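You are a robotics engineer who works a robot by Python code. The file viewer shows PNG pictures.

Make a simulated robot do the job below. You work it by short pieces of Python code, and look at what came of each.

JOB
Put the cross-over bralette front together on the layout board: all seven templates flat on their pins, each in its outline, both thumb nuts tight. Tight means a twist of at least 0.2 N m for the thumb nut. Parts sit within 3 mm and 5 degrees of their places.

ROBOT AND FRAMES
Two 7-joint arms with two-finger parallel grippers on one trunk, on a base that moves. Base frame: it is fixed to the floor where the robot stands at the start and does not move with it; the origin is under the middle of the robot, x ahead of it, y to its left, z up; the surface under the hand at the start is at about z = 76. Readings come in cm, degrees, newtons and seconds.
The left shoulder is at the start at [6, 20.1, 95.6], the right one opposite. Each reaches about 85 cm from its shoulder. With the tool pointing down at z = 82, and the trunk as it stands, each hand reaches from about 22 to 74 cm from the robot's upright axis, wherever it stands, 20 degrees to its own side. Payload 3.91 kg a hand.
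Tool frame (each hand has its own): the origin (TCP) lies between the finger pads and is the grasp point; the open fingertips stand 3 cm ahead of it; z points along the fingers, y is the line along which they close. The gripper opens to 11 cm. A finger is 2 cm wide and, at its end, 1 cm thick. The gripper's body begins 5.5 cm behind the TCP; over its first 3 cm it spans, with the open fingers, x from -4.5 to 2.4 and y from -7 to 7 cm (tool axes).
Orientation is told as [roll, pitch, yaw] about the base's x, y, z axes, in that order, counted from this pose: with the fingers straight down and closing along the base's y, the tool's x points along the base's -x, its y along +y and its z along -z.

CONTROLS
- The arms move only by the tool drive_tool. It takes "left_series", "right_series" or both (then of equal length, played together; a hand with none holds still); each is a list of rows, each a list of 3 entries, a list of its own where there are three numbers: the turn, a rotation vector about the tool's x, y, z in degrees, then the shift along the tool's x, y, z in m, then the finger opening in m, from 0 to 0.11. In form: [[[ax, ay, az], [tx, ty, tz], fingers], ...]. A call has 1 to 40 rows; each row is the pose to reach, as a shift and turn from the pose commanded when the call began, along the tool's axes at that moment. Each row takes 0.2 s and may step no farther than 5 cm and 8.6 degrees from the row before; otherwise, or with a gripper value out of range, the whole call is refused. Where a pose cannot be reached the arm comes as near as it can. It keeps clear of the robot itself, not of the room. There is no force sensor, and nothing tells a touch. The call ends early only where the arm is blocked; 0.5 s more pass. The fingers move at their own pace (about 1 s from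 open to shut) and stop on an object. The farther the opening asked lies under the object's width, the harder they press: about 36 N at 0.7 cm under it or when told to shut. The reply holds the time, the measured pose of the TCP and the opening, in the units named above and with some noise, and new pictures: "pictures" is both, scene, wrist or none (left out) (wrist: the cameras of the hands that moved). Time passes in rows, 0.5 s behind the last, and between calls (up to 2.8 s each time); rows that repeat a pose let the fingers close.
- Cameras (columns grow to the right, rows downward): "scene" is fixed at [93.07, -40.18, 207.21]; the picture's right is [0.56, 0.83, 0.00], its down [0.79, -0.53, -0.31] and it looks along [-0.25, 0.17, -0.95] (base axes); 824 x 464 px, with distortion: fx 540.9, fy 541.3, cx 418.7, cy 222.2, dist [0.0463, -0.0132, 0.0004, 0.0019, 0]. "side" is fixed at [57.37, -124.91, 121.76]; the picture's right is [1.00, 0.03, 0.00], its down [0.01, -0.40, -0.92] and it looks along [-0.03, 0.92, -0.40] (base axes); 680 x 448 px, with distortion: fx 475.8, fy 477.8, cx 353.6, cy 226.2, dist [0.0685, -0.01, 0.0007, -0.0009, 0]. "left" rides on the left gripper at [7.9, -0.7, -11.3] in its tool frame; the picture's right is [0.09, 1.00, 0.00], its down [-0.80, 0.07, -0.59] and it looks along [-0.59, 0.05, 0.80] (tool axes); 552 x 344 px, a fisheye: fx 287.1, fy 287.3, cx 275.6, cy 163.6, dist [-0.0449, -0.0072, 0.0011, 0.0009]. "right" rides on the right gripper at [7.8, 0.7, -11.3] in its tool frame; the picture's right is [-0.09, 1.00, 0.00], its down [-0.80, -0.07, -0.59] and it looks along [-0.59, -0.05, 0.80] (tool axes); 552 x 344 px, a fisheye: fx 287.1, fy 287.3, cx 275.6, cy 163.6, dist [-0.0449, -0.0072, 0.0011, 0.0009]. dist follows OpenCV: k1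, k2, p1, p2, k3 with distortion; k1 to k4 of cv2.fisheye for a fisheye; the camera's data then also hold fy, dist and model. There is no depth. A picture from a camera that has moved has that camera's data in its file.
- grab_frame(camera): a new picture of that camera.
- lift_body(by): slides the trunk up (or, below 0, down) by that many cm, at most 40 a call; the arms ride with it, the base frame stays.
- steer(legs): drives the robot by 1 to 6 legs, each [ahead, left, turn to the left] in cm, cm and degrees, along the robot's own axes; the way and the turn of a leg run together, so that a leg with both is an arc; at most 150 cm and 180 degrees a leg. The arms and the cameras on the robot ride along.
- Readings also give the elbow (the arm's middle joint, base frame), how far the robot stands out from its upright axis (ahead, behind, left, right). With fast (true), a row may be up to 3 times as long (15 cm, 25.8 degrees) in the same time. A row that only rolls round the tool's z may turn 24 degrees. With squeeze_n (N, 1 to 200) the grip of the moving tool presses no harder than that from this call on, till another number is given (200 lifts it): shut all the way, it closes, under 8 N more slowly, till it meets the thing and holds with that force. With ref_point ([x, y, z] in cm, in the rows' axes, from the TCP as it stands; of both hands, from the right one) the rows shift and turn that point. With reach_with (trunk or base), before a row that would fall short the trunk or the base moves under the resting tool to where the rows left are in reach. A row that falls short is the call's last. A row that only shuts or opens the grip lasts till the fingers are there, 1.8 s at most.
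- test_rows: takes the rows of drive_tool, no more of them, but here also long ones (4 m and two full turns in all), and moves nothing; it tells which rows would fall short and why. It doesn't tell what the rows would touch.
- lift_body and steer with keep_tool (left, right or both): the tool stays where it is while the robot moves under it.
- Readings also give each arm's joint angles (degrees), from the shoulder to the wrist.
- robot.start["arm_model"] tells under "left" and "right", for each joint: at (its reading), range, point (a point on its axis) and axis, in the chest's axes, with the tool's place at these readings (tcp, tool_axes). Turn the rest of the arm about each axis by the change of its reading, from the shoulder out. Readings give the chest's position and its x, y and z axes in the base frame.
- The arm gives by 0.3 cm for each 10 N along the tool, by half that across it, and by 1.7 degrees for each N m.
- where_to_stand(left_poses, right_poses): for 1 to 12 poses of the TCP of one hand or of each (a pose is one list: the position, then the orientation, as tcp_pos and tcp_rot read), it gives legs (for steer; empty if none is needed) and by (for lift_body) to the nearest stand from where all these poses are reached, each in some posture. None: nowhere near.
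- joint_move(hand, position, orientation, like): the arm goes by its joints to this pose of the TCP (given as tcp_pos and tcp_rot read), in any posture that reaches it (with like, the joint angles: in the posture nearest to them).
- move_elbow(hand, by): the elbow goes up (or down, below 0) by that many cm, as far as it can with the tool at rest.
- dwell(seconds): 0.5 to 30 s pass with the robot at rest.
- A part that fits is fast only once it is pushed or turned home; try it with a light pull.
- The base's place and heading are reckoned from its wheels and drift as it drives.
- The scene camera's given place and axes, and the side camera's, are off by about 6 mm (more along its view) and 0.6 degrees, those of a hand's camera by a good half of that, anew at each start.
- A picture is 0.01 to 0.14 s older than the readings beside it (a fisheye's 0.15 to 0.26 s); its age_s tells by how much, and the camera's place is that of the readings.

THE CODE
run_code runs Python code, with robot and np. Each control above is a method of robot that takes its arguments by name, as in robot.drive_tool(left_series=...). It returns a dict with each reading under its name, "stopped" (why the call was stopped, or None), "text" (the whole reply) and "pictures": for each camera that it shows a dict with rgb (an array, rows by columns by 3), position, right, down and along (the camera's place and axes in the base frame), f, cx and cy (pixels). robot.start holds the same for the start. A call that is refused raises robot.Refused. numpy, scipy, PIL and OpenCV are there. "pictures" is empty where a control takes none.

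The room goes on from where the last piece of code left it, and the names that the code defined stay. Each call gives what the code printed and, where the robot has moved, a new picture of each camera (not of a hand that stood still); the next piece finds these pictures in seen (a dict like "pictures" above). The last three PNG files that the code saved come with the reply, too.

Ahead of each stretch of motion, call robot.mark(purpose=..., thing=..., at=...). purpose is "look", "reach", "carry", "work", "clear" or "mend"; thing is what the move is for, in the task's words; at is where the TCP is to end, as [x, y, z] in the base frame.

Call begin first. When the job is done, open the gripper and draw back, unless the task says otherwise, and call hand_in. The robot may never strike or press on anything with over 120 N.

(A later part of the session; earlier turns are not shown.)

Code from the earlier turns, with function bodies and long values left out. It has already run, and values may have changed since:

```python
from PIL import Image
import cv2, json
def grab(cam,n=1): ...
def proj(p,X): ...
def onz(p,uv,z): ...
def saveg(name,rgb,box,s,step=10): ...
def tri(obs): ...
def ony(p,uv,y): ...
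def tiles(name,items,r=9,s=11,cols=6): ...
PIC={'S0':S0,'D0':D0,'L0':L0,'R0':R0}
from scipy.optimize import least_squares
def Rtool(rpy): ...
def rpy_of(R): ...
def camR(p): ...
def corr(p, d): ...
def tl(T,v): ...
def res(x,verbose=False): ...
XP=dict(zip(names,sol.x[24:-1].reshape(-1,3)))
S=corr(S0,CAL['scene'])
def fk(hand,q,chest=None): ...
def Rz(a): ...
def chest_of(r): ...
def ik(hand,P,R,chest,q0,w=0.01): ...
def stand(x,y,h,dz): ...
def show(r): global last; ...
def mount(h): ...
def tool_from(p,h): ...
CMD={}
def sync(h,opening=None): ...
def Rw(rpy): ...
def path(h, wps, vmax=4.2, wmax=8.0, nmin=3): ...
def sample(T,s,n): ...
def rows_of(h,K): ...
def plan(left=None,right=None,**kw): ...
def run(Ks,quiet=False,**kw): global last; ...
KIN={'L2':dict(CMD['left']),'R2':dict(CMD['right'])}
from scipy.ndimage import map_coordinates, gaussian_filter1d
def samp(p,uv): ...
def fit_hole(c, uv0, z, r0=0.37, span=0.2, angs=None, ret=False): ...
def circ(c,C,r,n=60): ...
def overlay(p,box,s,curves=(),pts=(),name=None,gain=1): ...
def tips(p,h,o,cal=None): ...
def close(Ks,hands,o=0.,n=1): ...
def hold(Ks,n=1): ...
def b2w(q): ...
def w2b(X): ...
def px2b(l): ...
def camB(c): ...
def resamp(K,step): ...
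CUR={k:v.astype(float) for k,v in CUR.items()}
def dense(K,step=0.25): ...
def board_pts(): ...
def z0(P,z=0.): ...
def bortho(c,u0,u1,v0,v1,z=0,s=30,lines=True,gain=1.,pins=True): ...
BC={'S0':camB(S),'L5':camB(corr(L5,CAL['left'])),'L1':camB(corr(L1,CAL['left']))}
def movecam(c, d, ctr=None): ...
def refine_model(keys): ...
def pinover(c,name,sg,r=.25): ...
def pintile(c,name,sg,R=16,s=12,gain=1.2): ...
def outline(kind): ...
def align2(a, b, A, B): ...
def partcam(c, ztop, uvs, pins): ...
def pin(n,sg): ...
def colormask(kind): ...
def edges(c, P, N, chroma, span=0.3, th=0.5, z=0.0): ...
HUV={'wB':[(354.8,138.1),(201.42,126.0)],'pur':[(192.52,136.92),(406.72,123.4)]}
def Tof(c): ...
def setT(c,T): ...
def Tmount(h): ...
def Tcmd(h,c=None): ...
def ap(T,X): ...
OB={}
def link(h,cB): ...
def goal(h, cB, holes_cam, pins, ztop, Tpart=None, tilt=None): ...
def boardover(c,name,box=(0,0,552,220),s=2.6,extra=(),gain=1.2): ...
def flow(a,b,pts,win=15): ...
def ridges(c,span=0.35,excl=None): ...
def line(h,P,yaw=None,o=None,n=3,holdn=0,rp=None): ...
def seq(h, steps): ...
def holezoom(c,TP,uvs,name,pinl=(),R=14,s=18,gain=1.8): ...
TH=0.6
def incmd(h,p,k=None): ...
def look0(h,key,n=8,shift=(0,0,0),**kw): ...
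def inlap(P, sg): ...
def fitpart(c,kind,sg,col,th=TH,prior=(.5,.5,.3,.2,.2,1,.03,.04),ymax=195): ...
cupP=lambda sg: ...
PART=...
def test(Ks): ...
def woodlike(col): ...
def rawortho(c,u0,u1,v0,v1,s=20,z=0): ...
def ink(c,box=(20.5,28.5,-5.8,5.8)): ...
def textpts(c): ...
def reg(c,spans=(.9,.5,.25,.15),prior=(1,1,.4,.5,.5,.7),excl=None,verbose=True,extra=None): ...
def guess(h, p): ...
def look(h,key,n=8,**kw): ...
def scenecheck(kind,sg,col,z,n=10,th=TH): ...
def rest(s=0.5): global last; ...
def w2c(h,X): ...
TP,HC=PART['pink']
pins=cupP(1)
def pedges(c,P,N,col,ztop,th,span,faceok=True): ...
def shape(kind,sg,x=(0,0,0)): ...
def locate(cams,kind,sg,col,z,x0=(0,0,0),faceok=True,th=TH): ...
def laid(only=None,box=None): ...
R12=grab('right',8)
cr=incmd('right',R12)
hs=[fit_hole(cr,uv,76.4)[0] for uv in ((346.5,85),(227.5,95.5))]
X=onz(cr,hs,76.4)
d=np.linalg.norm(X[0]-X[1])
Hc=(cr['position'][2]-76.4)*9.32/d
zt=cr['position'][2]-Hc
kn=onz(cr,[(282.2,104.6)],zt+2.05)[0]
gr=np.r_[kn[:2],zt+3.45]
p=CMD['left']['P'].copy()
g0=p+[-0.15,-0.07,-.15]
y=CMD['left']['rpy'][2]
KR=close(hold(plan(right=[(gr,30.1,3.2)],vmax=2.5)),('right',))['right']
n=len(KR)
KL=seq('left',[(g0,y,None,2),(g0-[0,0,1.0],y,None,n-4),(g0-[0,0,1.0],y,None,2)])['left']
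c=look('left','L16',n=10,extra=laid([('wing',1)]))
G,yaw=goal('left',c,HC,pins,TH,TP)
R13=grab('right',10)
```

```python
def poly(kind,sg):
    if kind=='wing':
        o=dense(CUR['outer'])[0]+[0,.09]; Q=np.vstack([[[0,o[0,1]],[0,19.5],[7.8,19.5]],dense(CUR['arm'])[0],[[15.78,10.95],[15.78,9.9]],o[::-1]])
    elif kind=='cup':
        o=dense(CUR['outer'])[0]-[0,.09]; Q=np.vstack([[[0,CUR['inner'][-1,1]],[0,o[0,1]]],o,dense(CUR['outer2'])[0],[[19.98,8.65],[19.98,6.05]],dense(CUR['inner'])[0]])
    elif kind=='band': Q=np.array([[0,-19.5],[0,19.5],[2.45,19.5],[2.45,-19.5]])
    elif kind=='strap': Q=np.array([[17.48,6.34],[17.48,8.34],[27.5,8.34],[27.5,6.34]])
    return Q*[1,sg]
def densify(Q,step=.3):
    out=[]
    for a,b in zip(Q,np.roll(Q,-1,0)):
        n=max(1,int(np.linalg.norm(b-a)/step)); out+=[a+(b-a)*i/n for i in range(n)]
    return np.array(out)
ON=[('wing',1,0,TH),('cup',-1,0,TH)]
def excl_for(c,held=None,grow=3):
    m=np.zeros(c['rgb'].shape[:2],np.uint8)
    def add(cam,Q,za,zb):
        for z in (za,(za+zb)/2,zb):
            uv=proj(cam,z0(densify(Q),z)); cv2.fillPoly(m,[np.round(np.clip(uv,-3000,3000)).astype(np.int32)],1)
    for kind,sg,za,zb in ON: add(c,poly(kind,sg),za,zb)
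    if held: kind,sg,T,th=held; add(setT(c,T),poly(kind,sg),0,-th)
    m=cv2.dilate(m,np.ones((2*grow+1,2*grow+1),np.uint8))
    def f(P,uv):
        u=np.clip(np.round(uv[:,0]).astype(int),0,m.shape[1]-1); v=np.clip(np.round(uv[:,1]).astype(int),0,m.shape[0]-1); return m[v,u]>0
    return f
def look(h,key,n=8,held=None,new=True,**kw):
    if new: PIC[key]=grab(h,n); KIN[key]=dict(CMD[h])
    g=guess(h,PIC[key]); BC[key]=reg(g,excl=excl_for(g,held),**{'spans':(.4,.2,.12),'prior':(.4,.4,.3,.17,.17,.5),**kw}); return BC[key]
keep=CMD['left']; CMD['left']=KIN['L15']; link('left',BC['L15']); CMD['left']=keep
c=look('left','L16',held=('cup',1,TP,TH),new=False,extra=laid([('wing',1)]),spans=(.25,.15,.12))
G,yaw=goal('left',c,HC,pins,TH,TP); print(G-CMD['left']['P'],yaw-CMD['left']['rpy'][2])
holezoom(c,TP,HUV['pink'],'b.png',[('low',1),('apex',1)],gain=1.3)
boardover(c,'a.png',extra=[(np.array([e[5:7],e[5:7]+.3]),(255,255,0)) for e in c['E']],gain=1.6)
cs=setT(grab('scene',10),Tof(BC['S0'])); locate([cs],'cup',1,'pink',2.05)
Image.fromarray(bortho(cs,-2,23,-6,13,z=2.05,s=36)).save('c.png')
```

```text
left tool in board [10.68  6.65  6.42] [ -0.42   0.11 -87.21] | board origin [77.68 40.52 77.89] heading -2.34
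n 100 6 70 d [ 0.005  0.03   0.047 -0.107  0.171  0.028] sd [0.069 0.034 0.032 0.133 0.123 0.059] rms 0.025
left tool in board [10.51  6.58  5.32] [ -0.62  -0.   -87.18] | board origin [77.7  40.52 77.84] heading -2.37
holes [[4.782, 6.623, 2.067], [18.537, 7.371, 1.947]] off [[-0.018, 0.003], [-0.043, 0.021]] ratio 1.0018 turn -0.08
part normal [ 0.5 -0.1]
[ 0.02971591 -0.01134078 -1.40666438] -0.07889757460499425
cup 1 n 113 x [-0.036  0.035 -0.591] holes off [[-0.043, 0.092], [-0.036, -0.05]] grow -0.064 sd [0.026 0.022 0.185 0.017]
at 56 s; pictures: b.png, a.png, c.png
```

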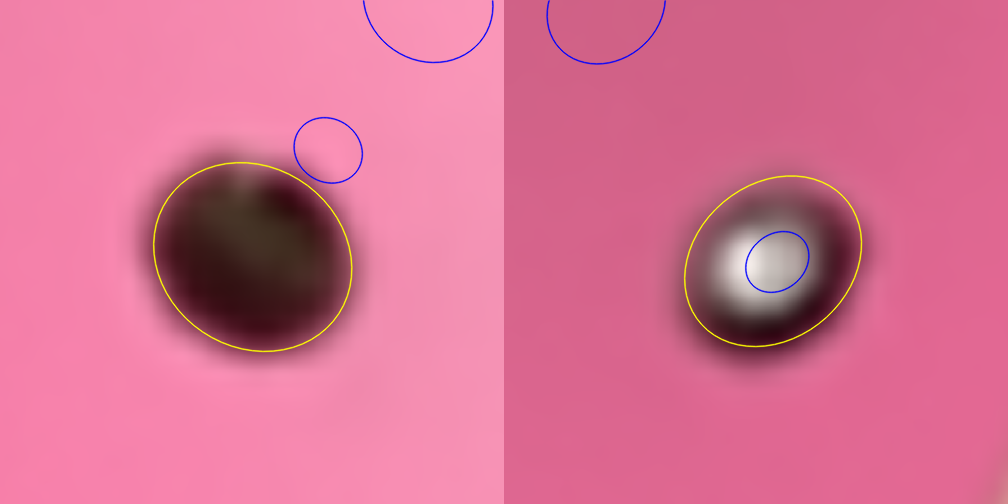

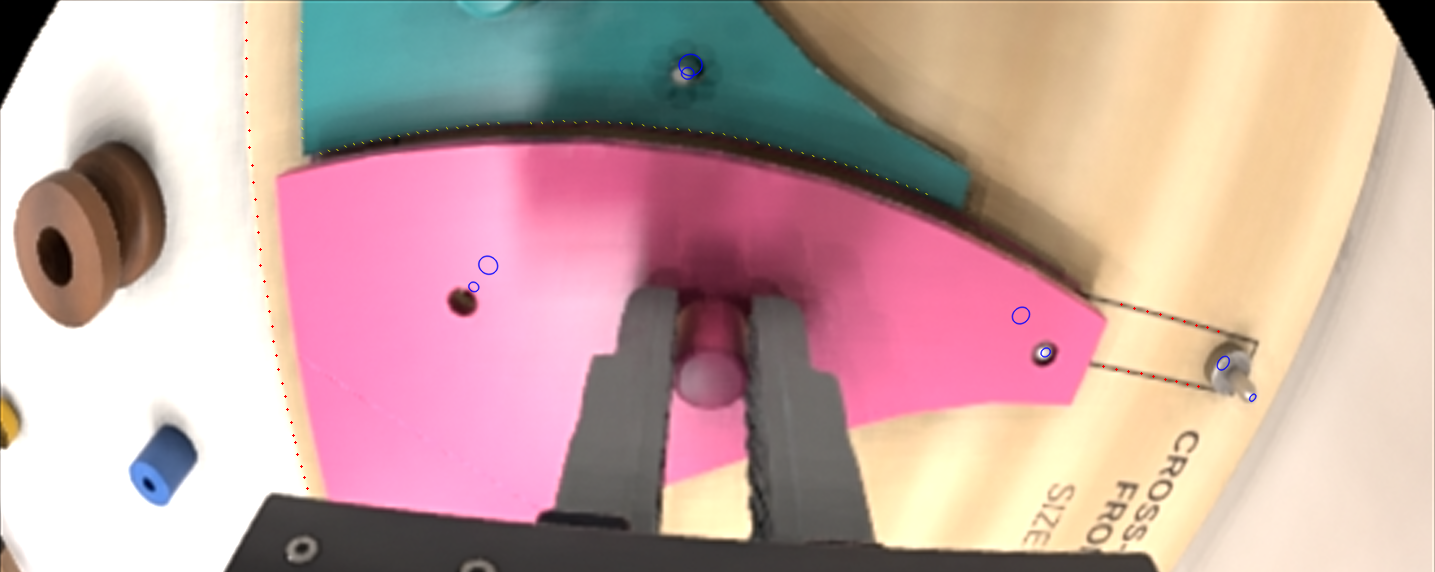

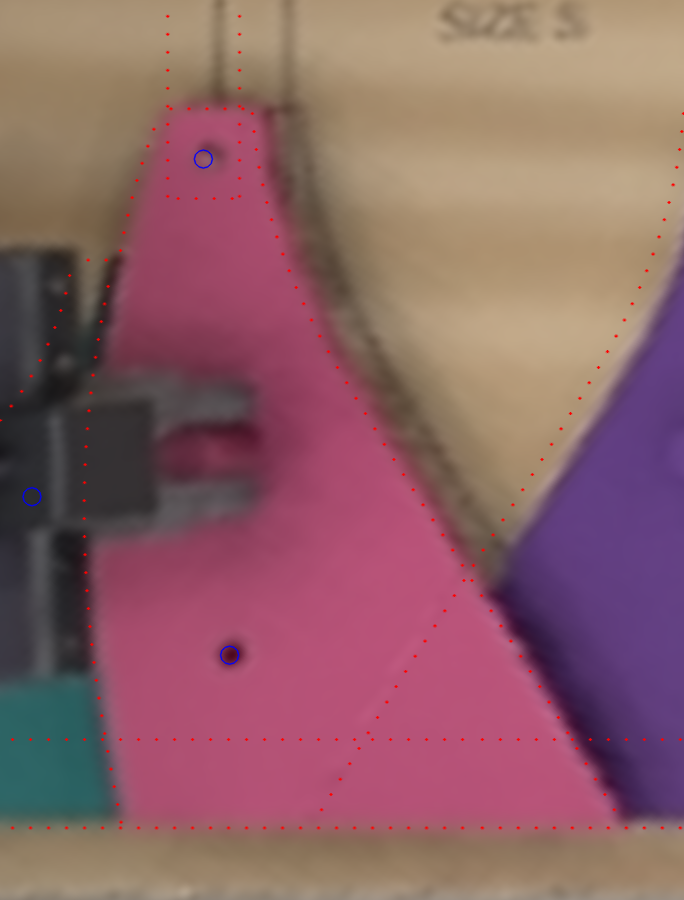

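```python
p=CMD['left']['P'].copy()
robot.mark(purpose='carry',thing='pink cup template',at=[float(v) for v in p-[0,0,1.4]])
r=run(line('left',p+[0.02,0,-1.42],None,n=4,holdn=2))
c=look('left','L17',held=('cup',1,TP,TH),extra=laid([('wing',1)]),spans=(.25,.15,.12))
G,yaw=goal('left',c,HC,pins,TH,TP); print(G-CMD['left']['P'],yaw-CMD['left']['rpy'][2])
holezoom(c,TP,HUV['pink'],'b.png',[('low',1),('apex',1)],gain=1.3,R=20,s=14)
cr=setT(R13,Tcmd('right',KIN['R13'])@Tmount('right'))
HUV['wA']=[tuple(fit_hole(cr,uv,76.4)[0]) for uv in ((365,112),(211,123.5))]
wingP=lambda sg:(pin('stud',sg),pin('wing',sg))
q,ratio=partcam(cr,76.4,HUV['wA'],wingP(-1)); print(ratio,q['position']); qa=fitpart(q,'wing',-1,'teal'); print(HUV['wA'],onz(qa,HUV['wA'],0).round(3))
PART['wA']=(Tof(qa),ap(np.linalg.inv(Tof(qa)),onz(qa,HUV['wA'],0)))
```

```text
rows 6 stopped None t 57.6 chest [32.37, 20.5, 113.62]
left cmd [88.49 46.66 81.74] [  0.     0.   -89.55] | cam [88.6  45.94 81.97] [ -0.19  -0.16 -89.65] | read [88.59, 45.96, 81.83] [-0.1, -0.1, -89.6] open 1.47 
   q [11.6, 68.0, 11.1, 70.0, -42.3, 48.1, -70.9] elbow [66.26, 53.31, 123.22]
n 100 4 74 d [ 0.254  0.164  0.187 -0.032  0.429 -0.706] sd [0.061 0.03  0.031 0.131 0.114 0.06 ] rms 0.031
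left tool in board [10.6   6.73  4.09] [ -0.58  -0.14 -87.89] | board origin [77.71 40.24 77.65] heading -1.67
holes [[4.876, 6.833, 0.826], [18.639, 7.411, 0.717]] off [[0.076, 0.213], [0.059, 0.061]] ratio 1.0018 turn 0.63
part normal [0.45 0.04]
[-0.06779361 -0.14809612 -0.17153075] 0.6271702349141606
0.9986557139582929 [  9.28712168 -21.10456357  15.04763008]
n 146 x [-0.026  0.027 -0.172  0.193 -0.065  0.172 -0.022 -0.007] rms 0.015 by seg [(0, 0.005), (1, -0.006), (2, 0.003), (3, -0.003)]
[(np.float64(365.04441819738236), np.float64(112.49685469939377)), (np.float64(210.68299371162732), np.float64(123.30972492789277))] [[  1.312 -16.995   0.   ]
 [  9.17  -12.114   0.   ]]
at 58 s; pictures: scene, left, side, b.png
```

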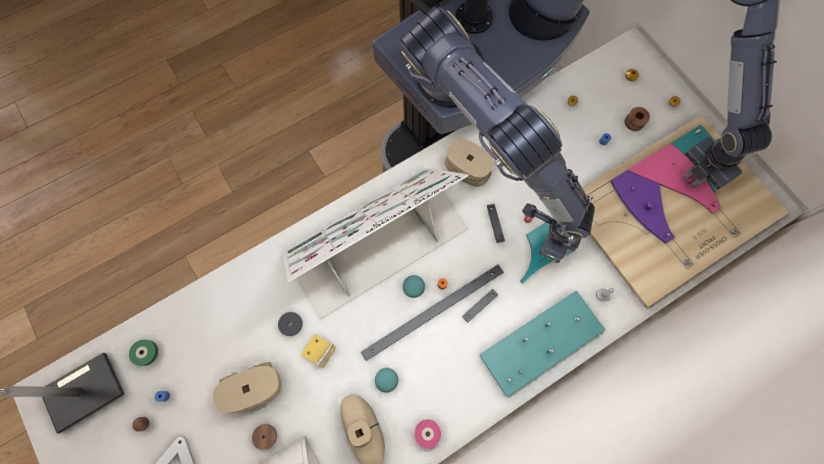

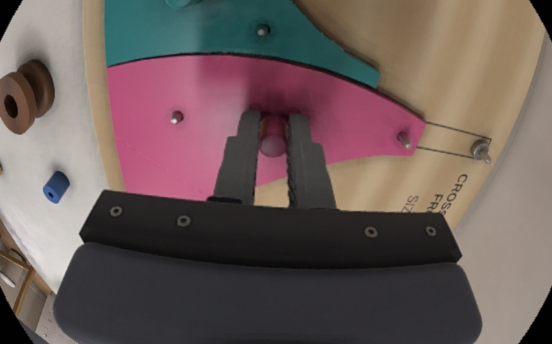

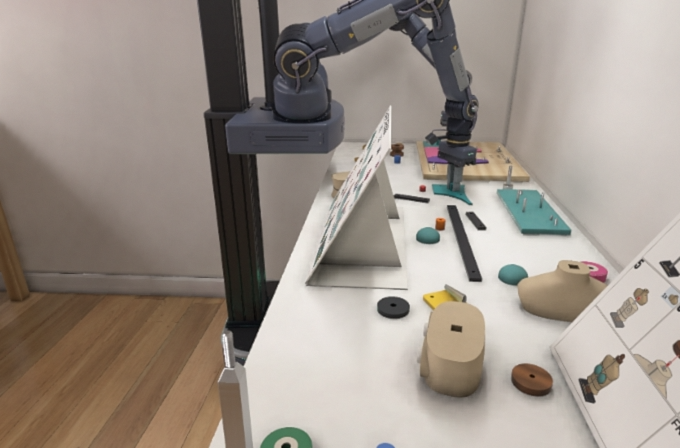

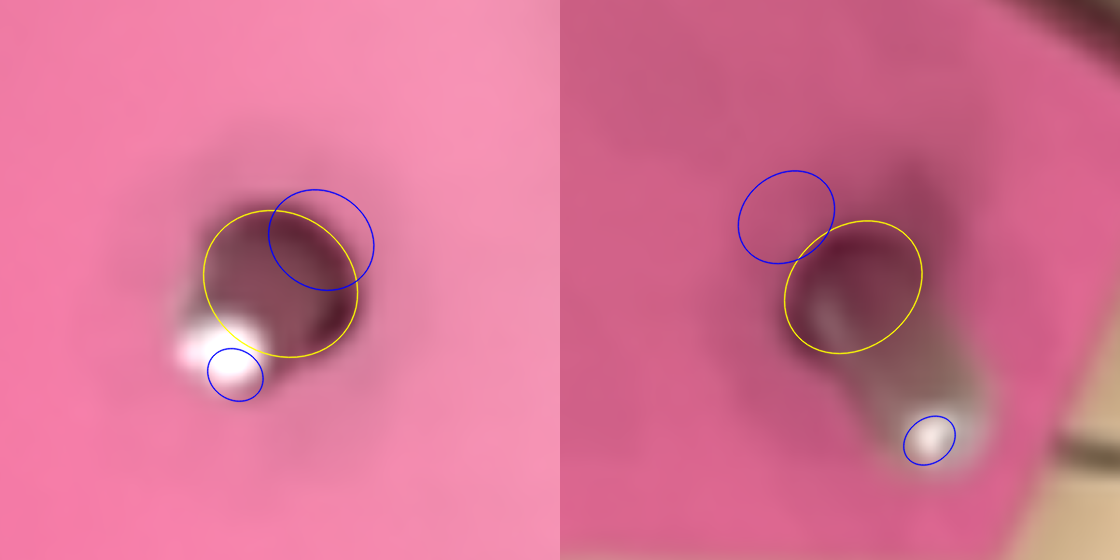

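```python
keep=CMD['left']; CMD['left']=KIN['L16']; link('left',BC['L16']); CMD['left']=keep
keep=CMD['right']; CMD['right']=KIN['R10']; link('right',BC['R10']); CMD['right']=keep
p=CMD['left']['P'].copy()
robot.mark(purpose='clear',thing='pink cup template',at=[91,53.5,90])
r=run({'left':np.r_[p,CMD['left']['rpy'],3.6][None]})
ON.append(('cup',1,0,TH))
TP,HC=PART['wA']; pins=wingP(-1)
cg=setT(R13,np.linalg.inv(OB['right'])@Tcmd('right')@Tmount('right'))
G,yaw=goal('right',cg,HC,pins,3.75,TP); print(G,yaw)
q=CMD['right']['P'].copy()
Ks=hold(plan(left=[(p+[0,.2,4],-89.5,3.6),((91,53.5,90),-87,3.6)],right=[(q+[0,0,4],33,0),((82.3,13,88),70,0),((G[0],G[1]-1.5,G[2]+1.6),yaw-6,0),(G,yaw,0)],wmax=8.2),2)
robot.mark(purpose='carry',thing='right wing template',at=[float(v) for v in G-[0,0,3.1]])
if test(Ks):
    r=run(Ks)
    c=look('right','R14',n=10,held=('wing',-1,TP,TH))
    print([fit_hole(setT(c,TP),uv,0)[0].round(2) for uv in HUV['wA']])
    G,yaw=goal('right',c,HC,pins,3.3,TP); print(G-CMD['right']['P'],yaw-CMD['right']['rpy'][2])
    cs=setT(grab('scene',10),Tof(BC['S0'])); locate([cs],'wing',-1,'teal',ap(Tof(c),HC)[:,2].mean())
    boardover(c,'a.png',gain=1)
```

```text
left tool in board [10.51  6.58  5.32] [ -0.62  -0.   -87.18] | board origin [77.7  40.52 77.84] heading -2.37
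right tool in board [10.45 -6.52  5.54] [ -0.53   0.35 -92.24] | board origin [77.72 40.23 77.76] heading -2.26
rows 1 stopped None t 58.4 chest [32.41, 20.51, 113.6]
left cmd [88.49 46.66 81.74] [  0.     0.   -89.55] | cam [88.48 45.92 81.68] [ -0.29  -0.17 -89.56] | read [88.5, 45.95, 81.61] [-0.2, -0.1, -89.6] open 3.59 
   q [11.7, 68.2, 11.0, 70.0, -42.3, 48.0, -70.9] elbow [66.18, 53.27, 123.26]
right tool in board [  5.81 -32.67   2.1 ] [ 0.    0.   32.36] | board origin [77.72 40.23 77.76] heading -2.26
holes [[2.694, -28.595, -1.19], [7.63, -36.418, -1.215]] off [[1.444, -11.595], [-1.57, -24.308]] ratio 1.009 turn 89.34
part normal [ 0.19 -0.06]
[82.56268252 26.1182823  84.80561115] 119.4433826920359
test: every row is in reach
rows 17 stopped None t 61.9 chest [32.3, 20.57, 113.55]
left cmd [91.  53.5 90. ] [  0.   0. -87.] | cam [91.16 52.71 89.95] [ -0.32  -0.26 -87.  ] | read [91.02, 52.85, 89.91] [-0.4, -0.1, -86.9] open 3.59 
   q [15.5, 61.2, 14.0, 61.9, -37.5, 60.4, -80.3] elbow [63.84, 56.02, 126.31]
right cmd [82.56 26.12 84.81] [  0.     0.   119.44] | cam [82.44 25.44 84.74] [  0.09   0.14 119.28] | read [82.49, 25.53, 84.76] [0.1, 0.1, 119.3] open 1.49 
   q [-7.2, 72.5, 22.5, 79.0, -55.7, 52.3, -55.6] elbow [71.41, 3.69, 124.63]
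n 143 11 0 d [ 0.173 -0.154  0.062 -0.063  0.113 -0.128] sd [0.048 0.018 0.044 0.063 0.106 0.043] rms 0.034
[array([365.18, 112.38]), array([210.78, 123.66])]
right tool in board [  5.56 -14.07   7.11] [  0.22   0.11 121.58] | board origin [77.53 40.38 77.7 ] heading -2.13
holes [[1.438, -17.139, 3.845], [9.327, -12.311, 3.784]] off [[0.188, -0.139], [0.127, -0.201]] ratio 1.009 turn 0.13
part normal [0.2  0.41]
[-0.15255824  0.17644288 -0.51437642] 0.1285882350664309
wing -1 n 125 x [ 0.174 -0.104 -1.257] holes off [[0.108, 0.006], [0.213, -0.17]] grow -0.005 sd [0.026 0.028 0.265 0.01 ]
at 62 s; pictures: scene, right, left, side, a.png
```

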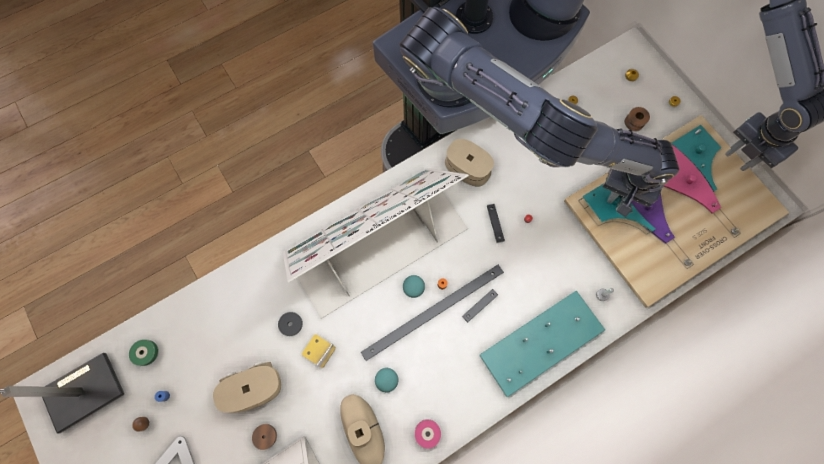

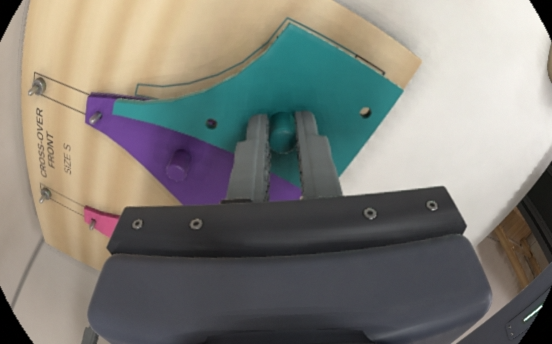

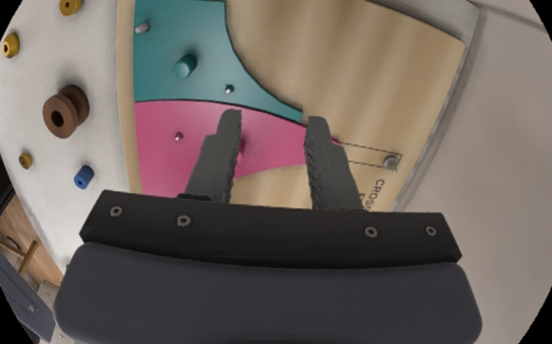

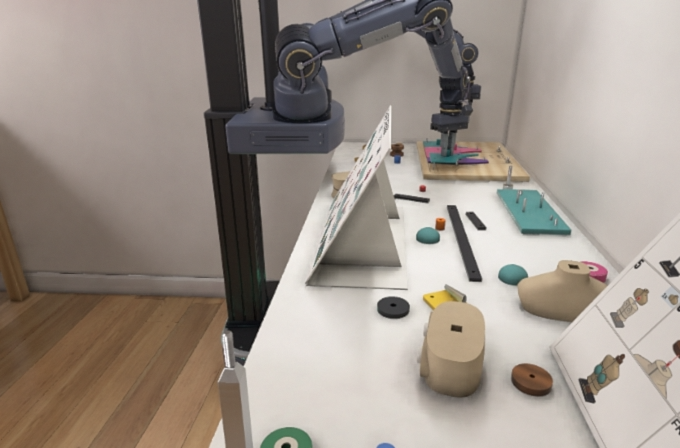

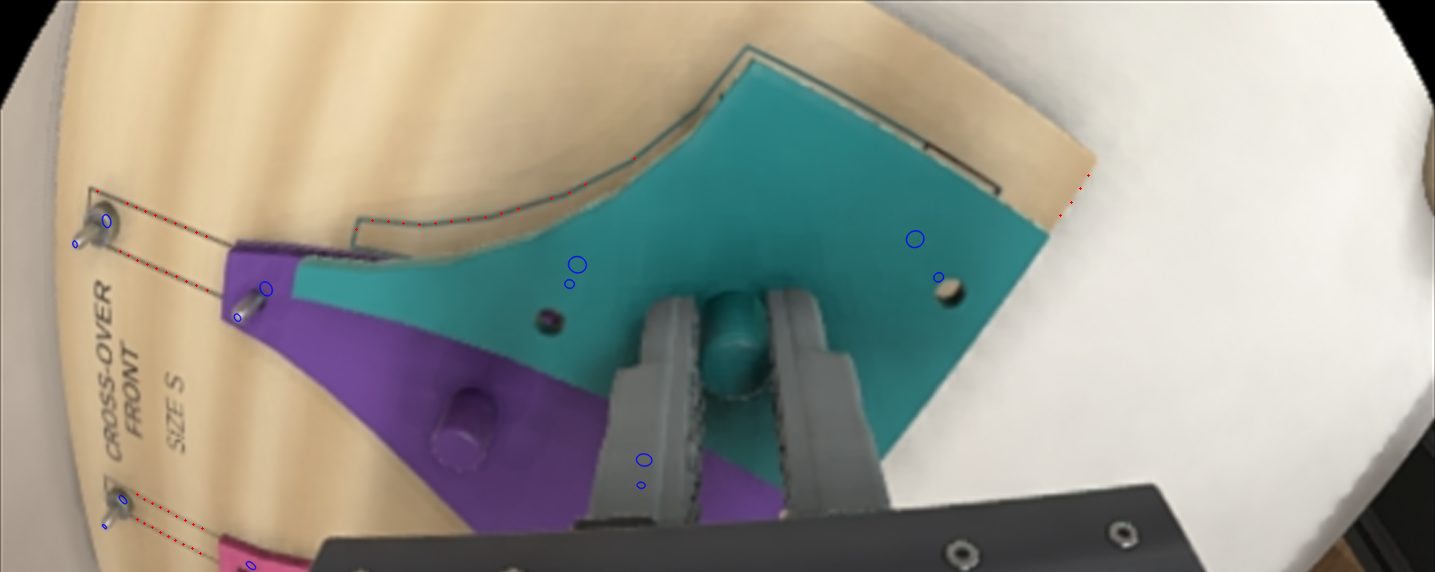

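```python
HC=HC*1.004
G,yaw=goal('right',c,HC,pins,2.0,TP); p=CMD['right']['P'].copy(); print(G-p)
g0=np.r_[G[:2],p[2]-.4]
r=run(seq('right',[(g0,yaw,None,2),(G,yaw,None,4),(G,yaw,None,2)]))
c=look('right','R15',n=10,held=('wing',-1,TP,TH))
G,yaw=goal('right',c,HC,pins,TH,TP); print(G-CMD['right']['P'],yaw-CMD['right']['rpy'][2])
cs=setT(grab('scene',10),Tof(BC['S0'])); locate([cs],'wing',-1,'teal',ap(Tof(c),HC)[:,2].mean())
holezoom(c,TP,HUV['wA'],'b.png',[('stud',-1),('wing',-1)],gain=1.3)
```

```text
right tool in board [  5.56 -14.07   7.11] [  0.22   0.11 121.58] | board origin [77.53 40.38 77.7 ] heading -2.13
holes [[1.406, -17.123, 3.785], [9.327, -12.276, 3.724]] off [[0.156, -0.123], [0.127, -0.166]] ratio 1.005 turn 0.13
part normal [0.2  0.41]
[-0.13736096  0.15012099 -1.75474464]
rows 8 stopped None t 63.6 chest [32.3, 20.57, 113.55]
right cmd [82.43 26.27 83.05] [  0.     0.   119.57] | cam [82.32 25.66 82.85] [  0.32  -0.36 119.29] | read [82.44, 25.76, 82.76] [0.5, -0.3, 119.4] open 1.49 
   q [-7.0, 74.9, 21.7, 78.0, -56.2, 50.9, -55.6] elbow [71.59, 3.73, 123.3]
n 146 11 0 d [-0.01   0.051 -0.071 -0.117  0.191 -0.268] sd [0.077 0.038 0.037 0.056 0.123 0.129] rms 0.032
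right tool in board [  5.41 -13.88   5.28] [  0.64  -0.33 121.44] | board origin [77.47 40.32 77.77] heading -1.87
holes [[1.207, -16.913, 1.992], [9.139, -12.084, 1.863]] off [[-0.043, 0.087], [-0.061, 0.026]] ratio 1.0051 turn 0.26
part normal [0.78 0.24]
[ 0.04717542 -0.05671993 -1.32770008] 0.2638415562976206
wing -1 n 123 x [-0.045  0.009 -0.834] holes off [[-0.089, 0.082], [-0.019, -0.034]] grow -0.006 sd [0.025 0.025 0.234 0.01 ]
at 64 s; pictures: scene, right, side, b.png
```

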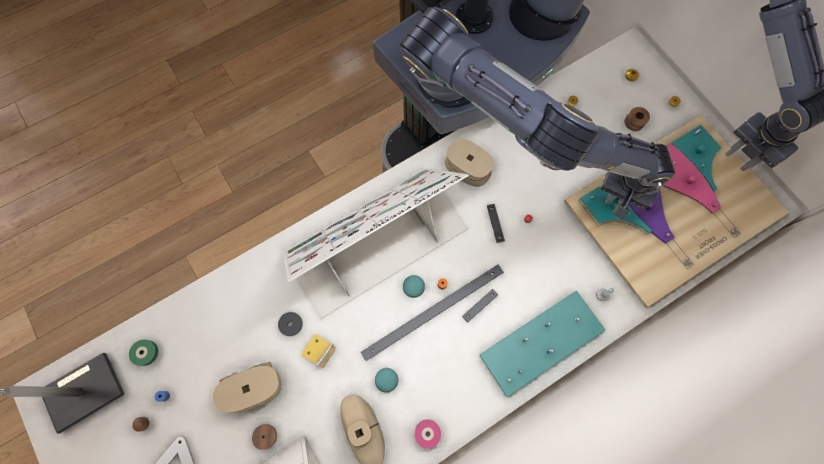

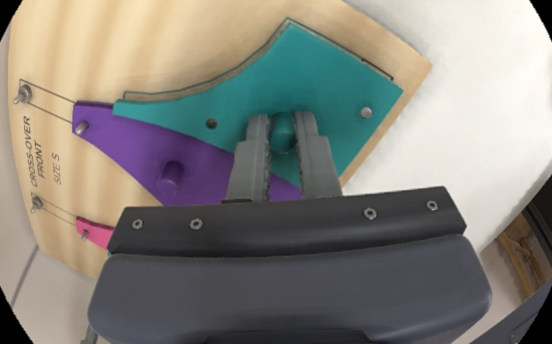

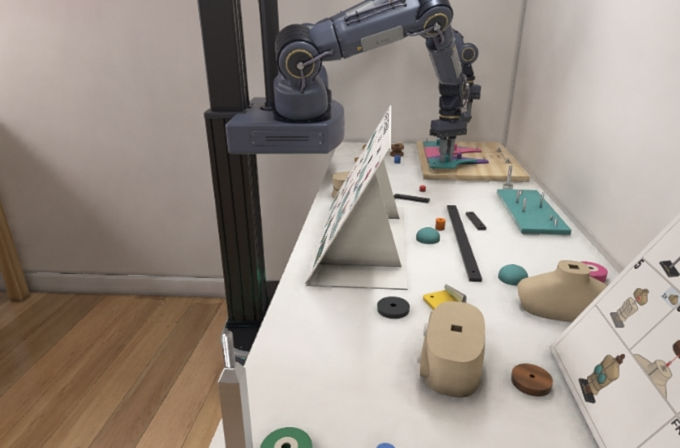

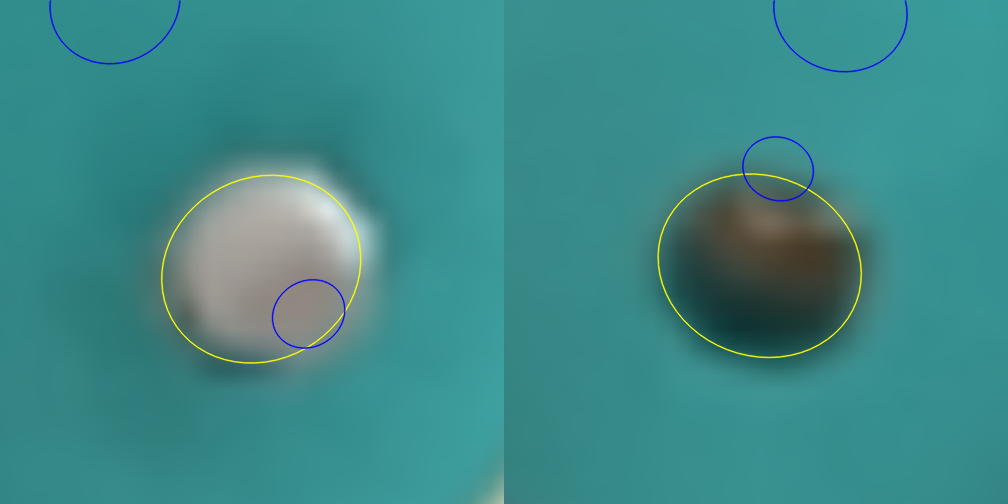

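```python
r=run(line('right',G+[0,0,-.05],yaw,n=4,holdn=2))
c=look('right','R16',n=8,held=('wing',-1,TP,TH))
G,yaw=goal('right',c,HC,pins,TH,TP); print(G-CMD['right']['P'],yaw-CMD['right']['rpy'][2])
holezoom(c,TP,HUV['wA'],'b.png',[('stud',-1),('wing',-1)],gain=1.1,R=22,s=13)
```

```text
rows 6 stopped None t 64.9 chest [32.26, 20.56, 113.55]
right cmd [82.47 26.21 81.67] [  0.     0.   119.84] | cam [82.31 25.51 81.71] [  0.09   0.12 119.69] | read [82.5, 25.66, 81.65] [0.1, 0.2, 119.6] open 1.49 
   q [-7.2, 76.2, 20.7, 77.4, -57.1, 49.7, -55.4] elbow [71.91, 4.1, 122.44]
n 142 11 0 d [-0.075  0.035  0.109 -0.045  0.163 -0.294] sd [0.08  0.043 0.039 0.055 0.123 0.145] rms 0.037
right tool in board [  5.38 -13.89   4.02] [  0.26   0.12 121.41] | board origin [77.47 40.24 77.65] heading -1.57
holes [[1.214, -16.931, 0.698], [9.15, -12.107, 0.631]] off [[-0.036, 0.069], [-0.05, 0.003]] ratio 1.005 turn 0.3
part normal [0.23 0.43]
[ 0.03861264 -0.03617972 -0.06428755] 0.2993219462579617
at 65 s; pictures: scene, right, side, b.png
```

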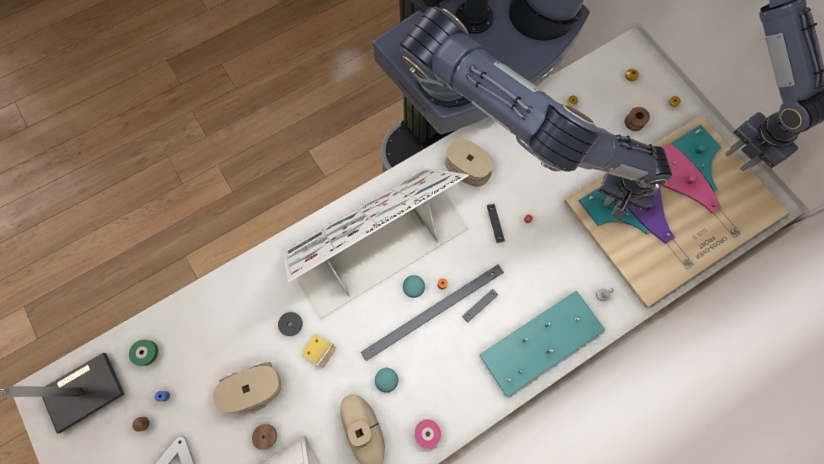

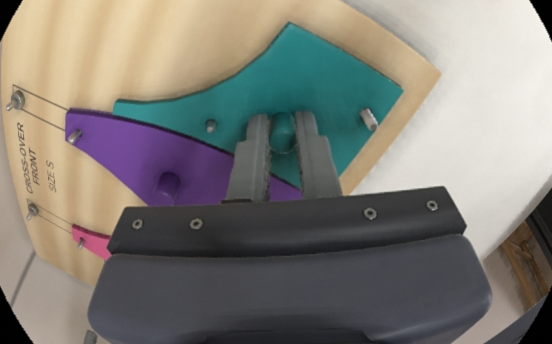

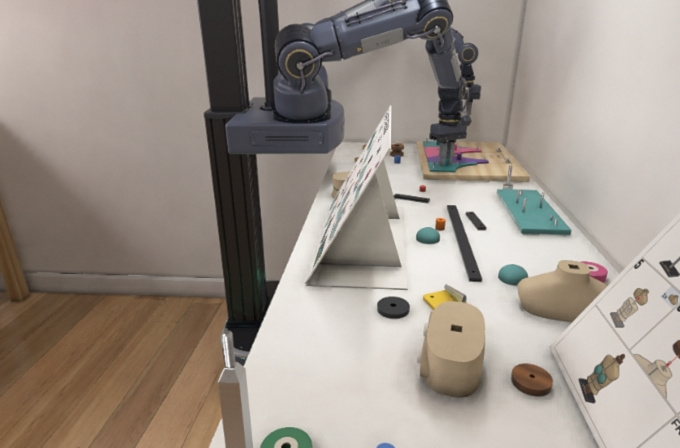

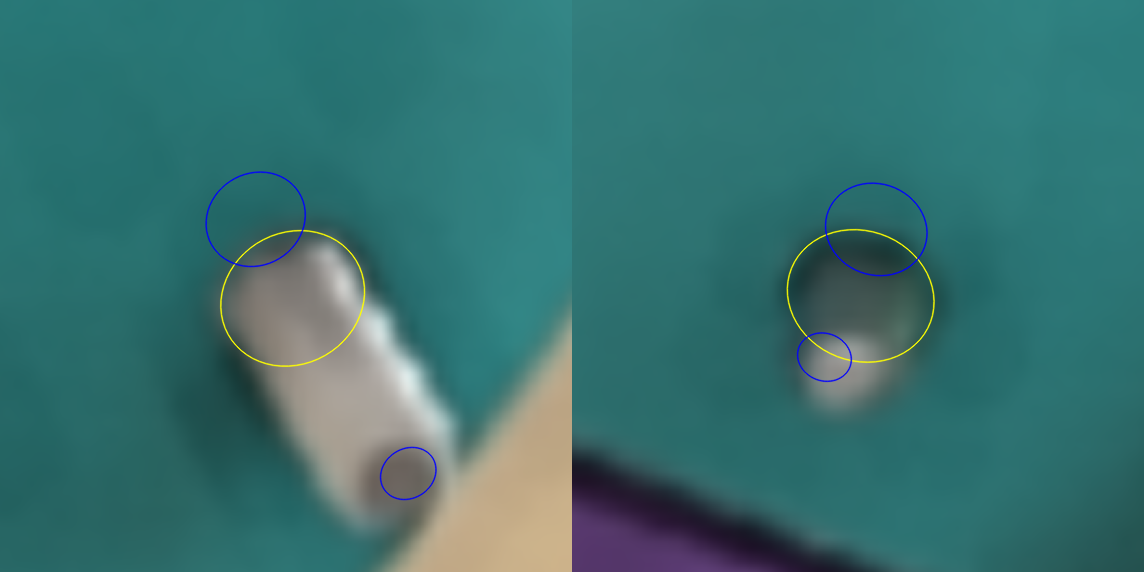

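```python
keep=CMD['right']; CMD['right']=KIN['R14']; link('right',BC['R14']); CMD['right']=keep
p=CMD['right']['P'].copy()
robot.mark(purpose='clear',thing='right wing template',at=[float(v) for v in p+[0,0,4]])
r=run({'right':np.r_[p,CMD['right']['rpy'],3.5][None]})
ON.append(('wing',-1,0,TH))
bc=(XP['bandL']+XP['bandR'])/2; print(XP['bandL'],XP['bandR'],bc)
gB=w2c('right',np.r_[bc[:2],84.5]); gB[2]=84.5; print(gB)
Ks=hold(plan(right=[(p+[0,-.3,4],119,3.6),((81.5,12,91),108,4.2),((79.3,-17,89.5),91,4.6),(gB,87.9,4.6)]),2)
robot.mark(purpose='reach',thing='band template',at=[float(gB[0]),float(gB[1]),79.05])
if test(Ks):
    r=run(Ks)
    R17=grab('right',10); PIC['R17']=R17; KIN['R17']=dict(CMD['right'])
    saveg('a.png',R17['rgb'],(100,0,460,220),3.8,10)
    cs=setT(grab('scene',12),Tof(BC['S0']))
    for kind,sg,col in (('wing',1,'teal'),('wing',-1,'teal'),('cup',1,'pink'),('cup',-1,'purple')): locate([cs],kind,sg,col,TH)
    Image.fromarray(bortho(cs,-3,30,-23,23,z=TH)).save('b.png')
```

```text
right tool in board [  5.56 -14.07   7.11] [  0.22   0.11 121.58] | board origin [77.53 40.38 77.7 ] heading -2.13
rows 1 stopped None t 65.7 chest [32.26, 20.56, 113.55]
right cmd [82.47 26.21 81.67] [  0.     0.   119.84] | cam [82.42 25.48 81.66] [  0.28  -0.25 119.68] | read [82.44, 25.75, 81.64] [0.4, -0.2, 119.7] open 3.46 
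   q [-6.9, 76.4, 21.0, 77.3, -56.8, 49.8, -55.8] elbow [71.79, 4.45, 122.38]
[79.69701913 -8.48982195 76.65      ] [ 78.23435055 -42.43735198  76.66627178] [ 78.96568484 -25.46358697  76.65813589]
[ 79.00045414 -24.671457    84.5       ]
test: every row is in reach
rows 19 stopped None t 70.2 chest [32.37, 20.31, 113.46]
right cmd [ 79.   -24.67  84.5 ] [ 0.   0.  87.9] | cam [ 78.86 -25.41  84.41] [-0.07 -0.24 87.71] | read [78.94, -25.24, 84.24] [0.0, -0.2, 87.8] open 4.59 
   q [51.0, 48.8, 18.7, 85.3, -45.1, 43.1, -91.0] elbow [57.28, -23.94, 127.72]
wing 1 n 173 x [-0.015  0.076  0.227] holes off [[-0.028, 0.056], [-0.008, 0.088]] grow -0.027 sd [0.018 0.022 0.181 0.013]
wing -1 n 173 x [ 0.029  0.037 -0.127] holes off [[0.022, 0.048], [0.033, 0.031]] grow 0.041 sd [0.019 0.016 0.158 0.013]
cup 1 n 154 x [ 0.01  -0.065 -0.145] holes off [[0.009, -0.051], [0.011, -0.086]] grow 0.009 sd [0.026 0.015 0.161 0.011]
cup -1 n 154 x [-0.026  0.129 -0.542] holes off [[-0.019, 0.181], [-0.027, 0.051]] grow -0.012 sd [0.024 0.018 0.183 0.011]
at 70 s; pictures: scene, right, side, a.png, b.png
```

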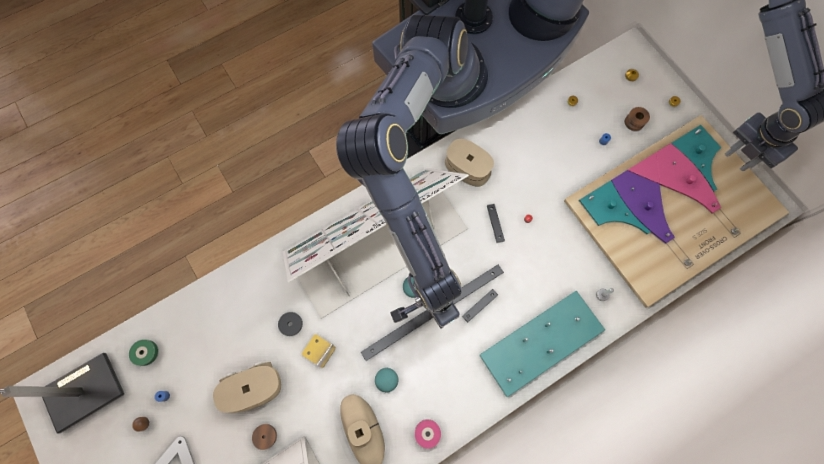

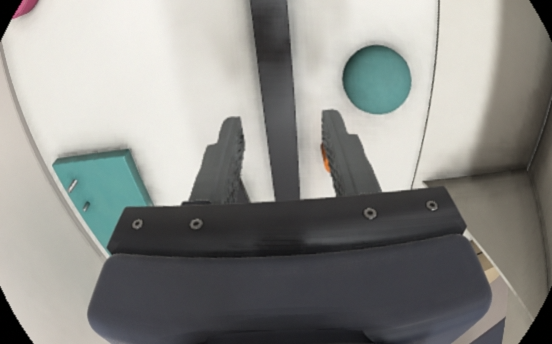

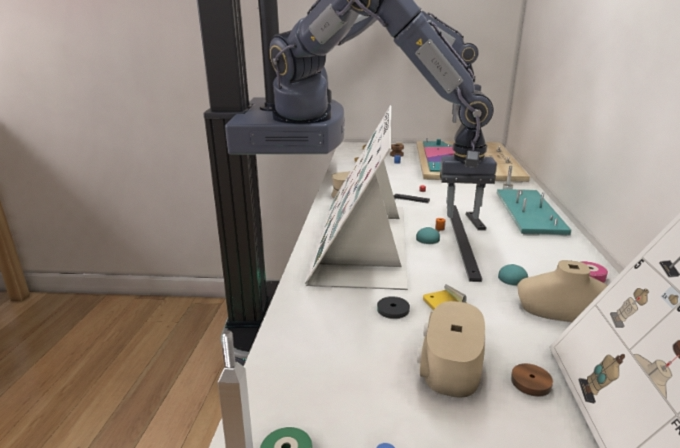

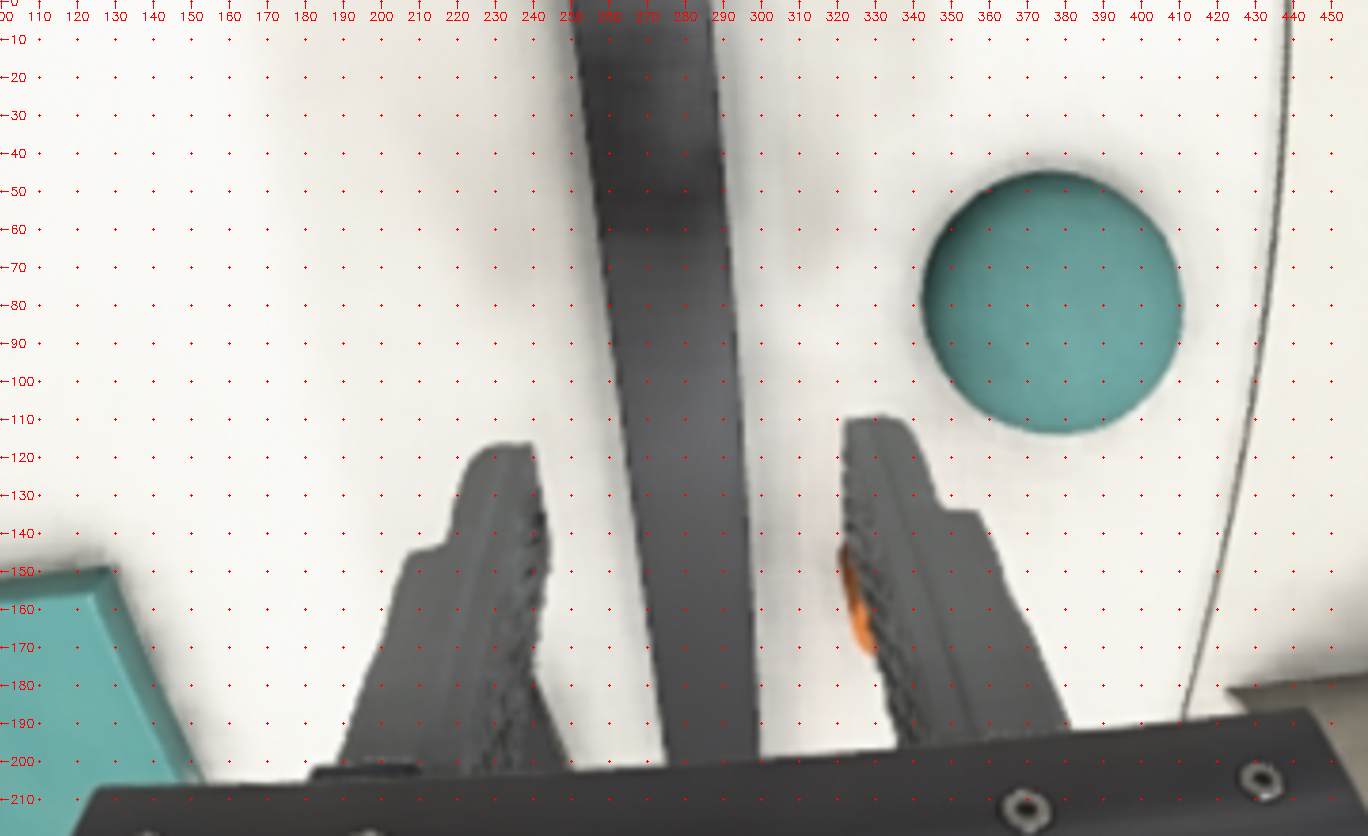

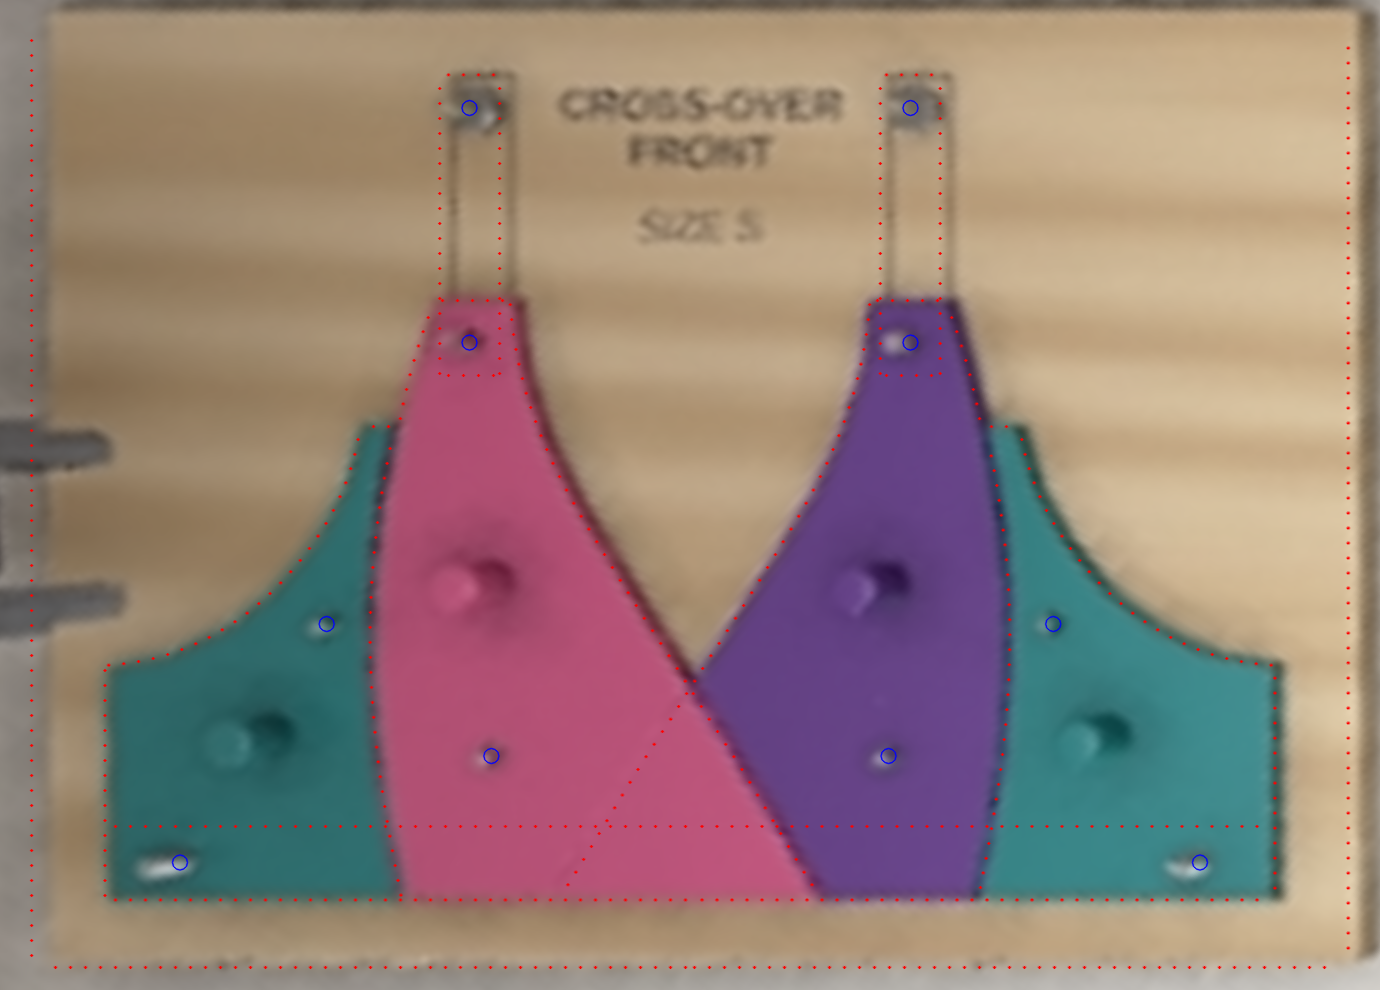

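```python
def strip(c,C,ang,z,w,ss,span=.5):
    # edges of a dark strip (top face at z), seen from above it: returns centre offset, angle, width
    C=np.array(C[:2],float)
    for it in range(3):
        d=np.array([np.cos(np.radians(ang)),np.sin(np.radians(ang))]); n=np.array([-d[1],d[0]]); rows=[]; t=np.linspace(-1,1,61)*(span if it==0 else .25)
        for s_ in ss:
            for sg in (1,-1):
                Q=C+d*s_+sg*n*(w/2+t[:,None]); uv=proj(c,z0(Q,z))
                if uv[:,1].min()<2 or uv[:,1].max()>196: continue
                col=samp(c,uv); a,b=col[:5].mean(0),col[-5:].mean(0); dd=b-a; L=np.linalg.norm(dd)
                if L<30 or a.max()-a.min()>.2*a.max()+3: continue
                if b.max()-b.min()<.14*b.max() and b.max()<135: continue
                f=(col-a)@dd/L**2; dg=np.maximum(np.gradient(gaussian_filter1d(f,1)),0); k=np.argmax(dg)
                if k<7 or k>53: continue
                ww=np.maximum(dg[k-7:k+8]-.4*dg[k],0); rows.append((s_,sg,sg*(w/2+ww@t[k-7:k+8]/ww.sum())))
        R_=np.array(rows); s=least_squares(lambda x:(x[0]+x[1]*R_[:,0]+R_[:,1]*x[2]/2-R_[:,2])/.015,[0,0,w],loss='soft_l1')
        C=C+n*s.x[0]; ang+=np.degrees(s.x[1]); w=s.x[2]
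    print('strip n',len(R_),'centre',C.round(3),'angle',round(ang,3),'width',round(w,3),'rms',(np.median(np.abs(s.fun))*.015*1.48).round(4)); return C,ang,w
def tilted(h,p):
    k=dict(CMD[h]); a=rpy_of(tool_from(p,h)[1]); b=last[h+'_tcp_rot']; k['rpy']=np.array([(a[0]+b[0])/2,(a[1]+b[1])/2,k['rpy'][2]]); return setT(p,Tcmd(h,k)@Tmount(h))
c=incmd('right',R17)
C,ang,w=strip(c,gB,87.9,76.8,2.45,np.arange(-7,9,.25))
print('dome',onz(c,[(376.7,79)],76.6),onz(S,[(413.3,285.6)],76.6),w2c('right',onz(S,[(413.3,285.6)],76.6)))
print('teal corner',onz(c,[(124.5,156)],77.2),w2c('right',onz(S,[(480.3,355)],77.2)))
```

```text
strip n 127 centre [ 79.142 -24.677] angle 87.983 width 2.386 rms 0.0216
dome [[ 71.64049253 -25.28047394  76.6       ]] [[ 71.29960777 -25.97546682  76.6       ]] [[ 71.33760026 -25.22951517  76.49549175]]
teal corner [[ 93.39630881 -21.44237403  77.2       ]] [[ 93.42167939 -21.60398178  77.09549175]]
at 70 s; pictures: none, as the robot has not moved
```

```python
g=np.array([79.12,-24.7,79.12])
r=run(close(hold(plan(right=[(g,88.05,3.9)],vmax=2.5)),('right',))); rest()
R18=grab('right',10); PIC['R18']=R18; KIN['R18']=dict(CMD['right']); D1=grab('side',8); S4=grab('scene',10)
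c=incmd('right',R18); C,ang,w=strip(c,g,88,76.7,2.4,np.r_[np.arange(-7,-2,.2),np.arange(2,5,.2)])
saveg('a.png',R18['rgb'],(100,0,460,220),3.8,10); saveg('b.png',D1['rgb'],(420,180,510,290),9,10);
```

```text
rows 8 stopped None t 72.4 chest [32.37, 20.45, 113.73]
right cmd [ 79.12 -24.7   79.12] [ 0.    0.   88.05] | cam [ 79.08 -25.34  78.96] [ 0.01 -0.26 87.81] | read [79.13, -25.21, 79.01] [0.1, -0.2, 87.8] open 2.33 
   q [51.1, 56.4, 17.2, 81.4, -48.6, 39.4, -89.3] elbow [58.98, -24.68, 123.74]
strip n 41 centre [ 79.039 -24.697] angle 88.066 width 2.38 rms 0.0109
at 73 s; pictures: scene, right, side, a.png, b.png
```

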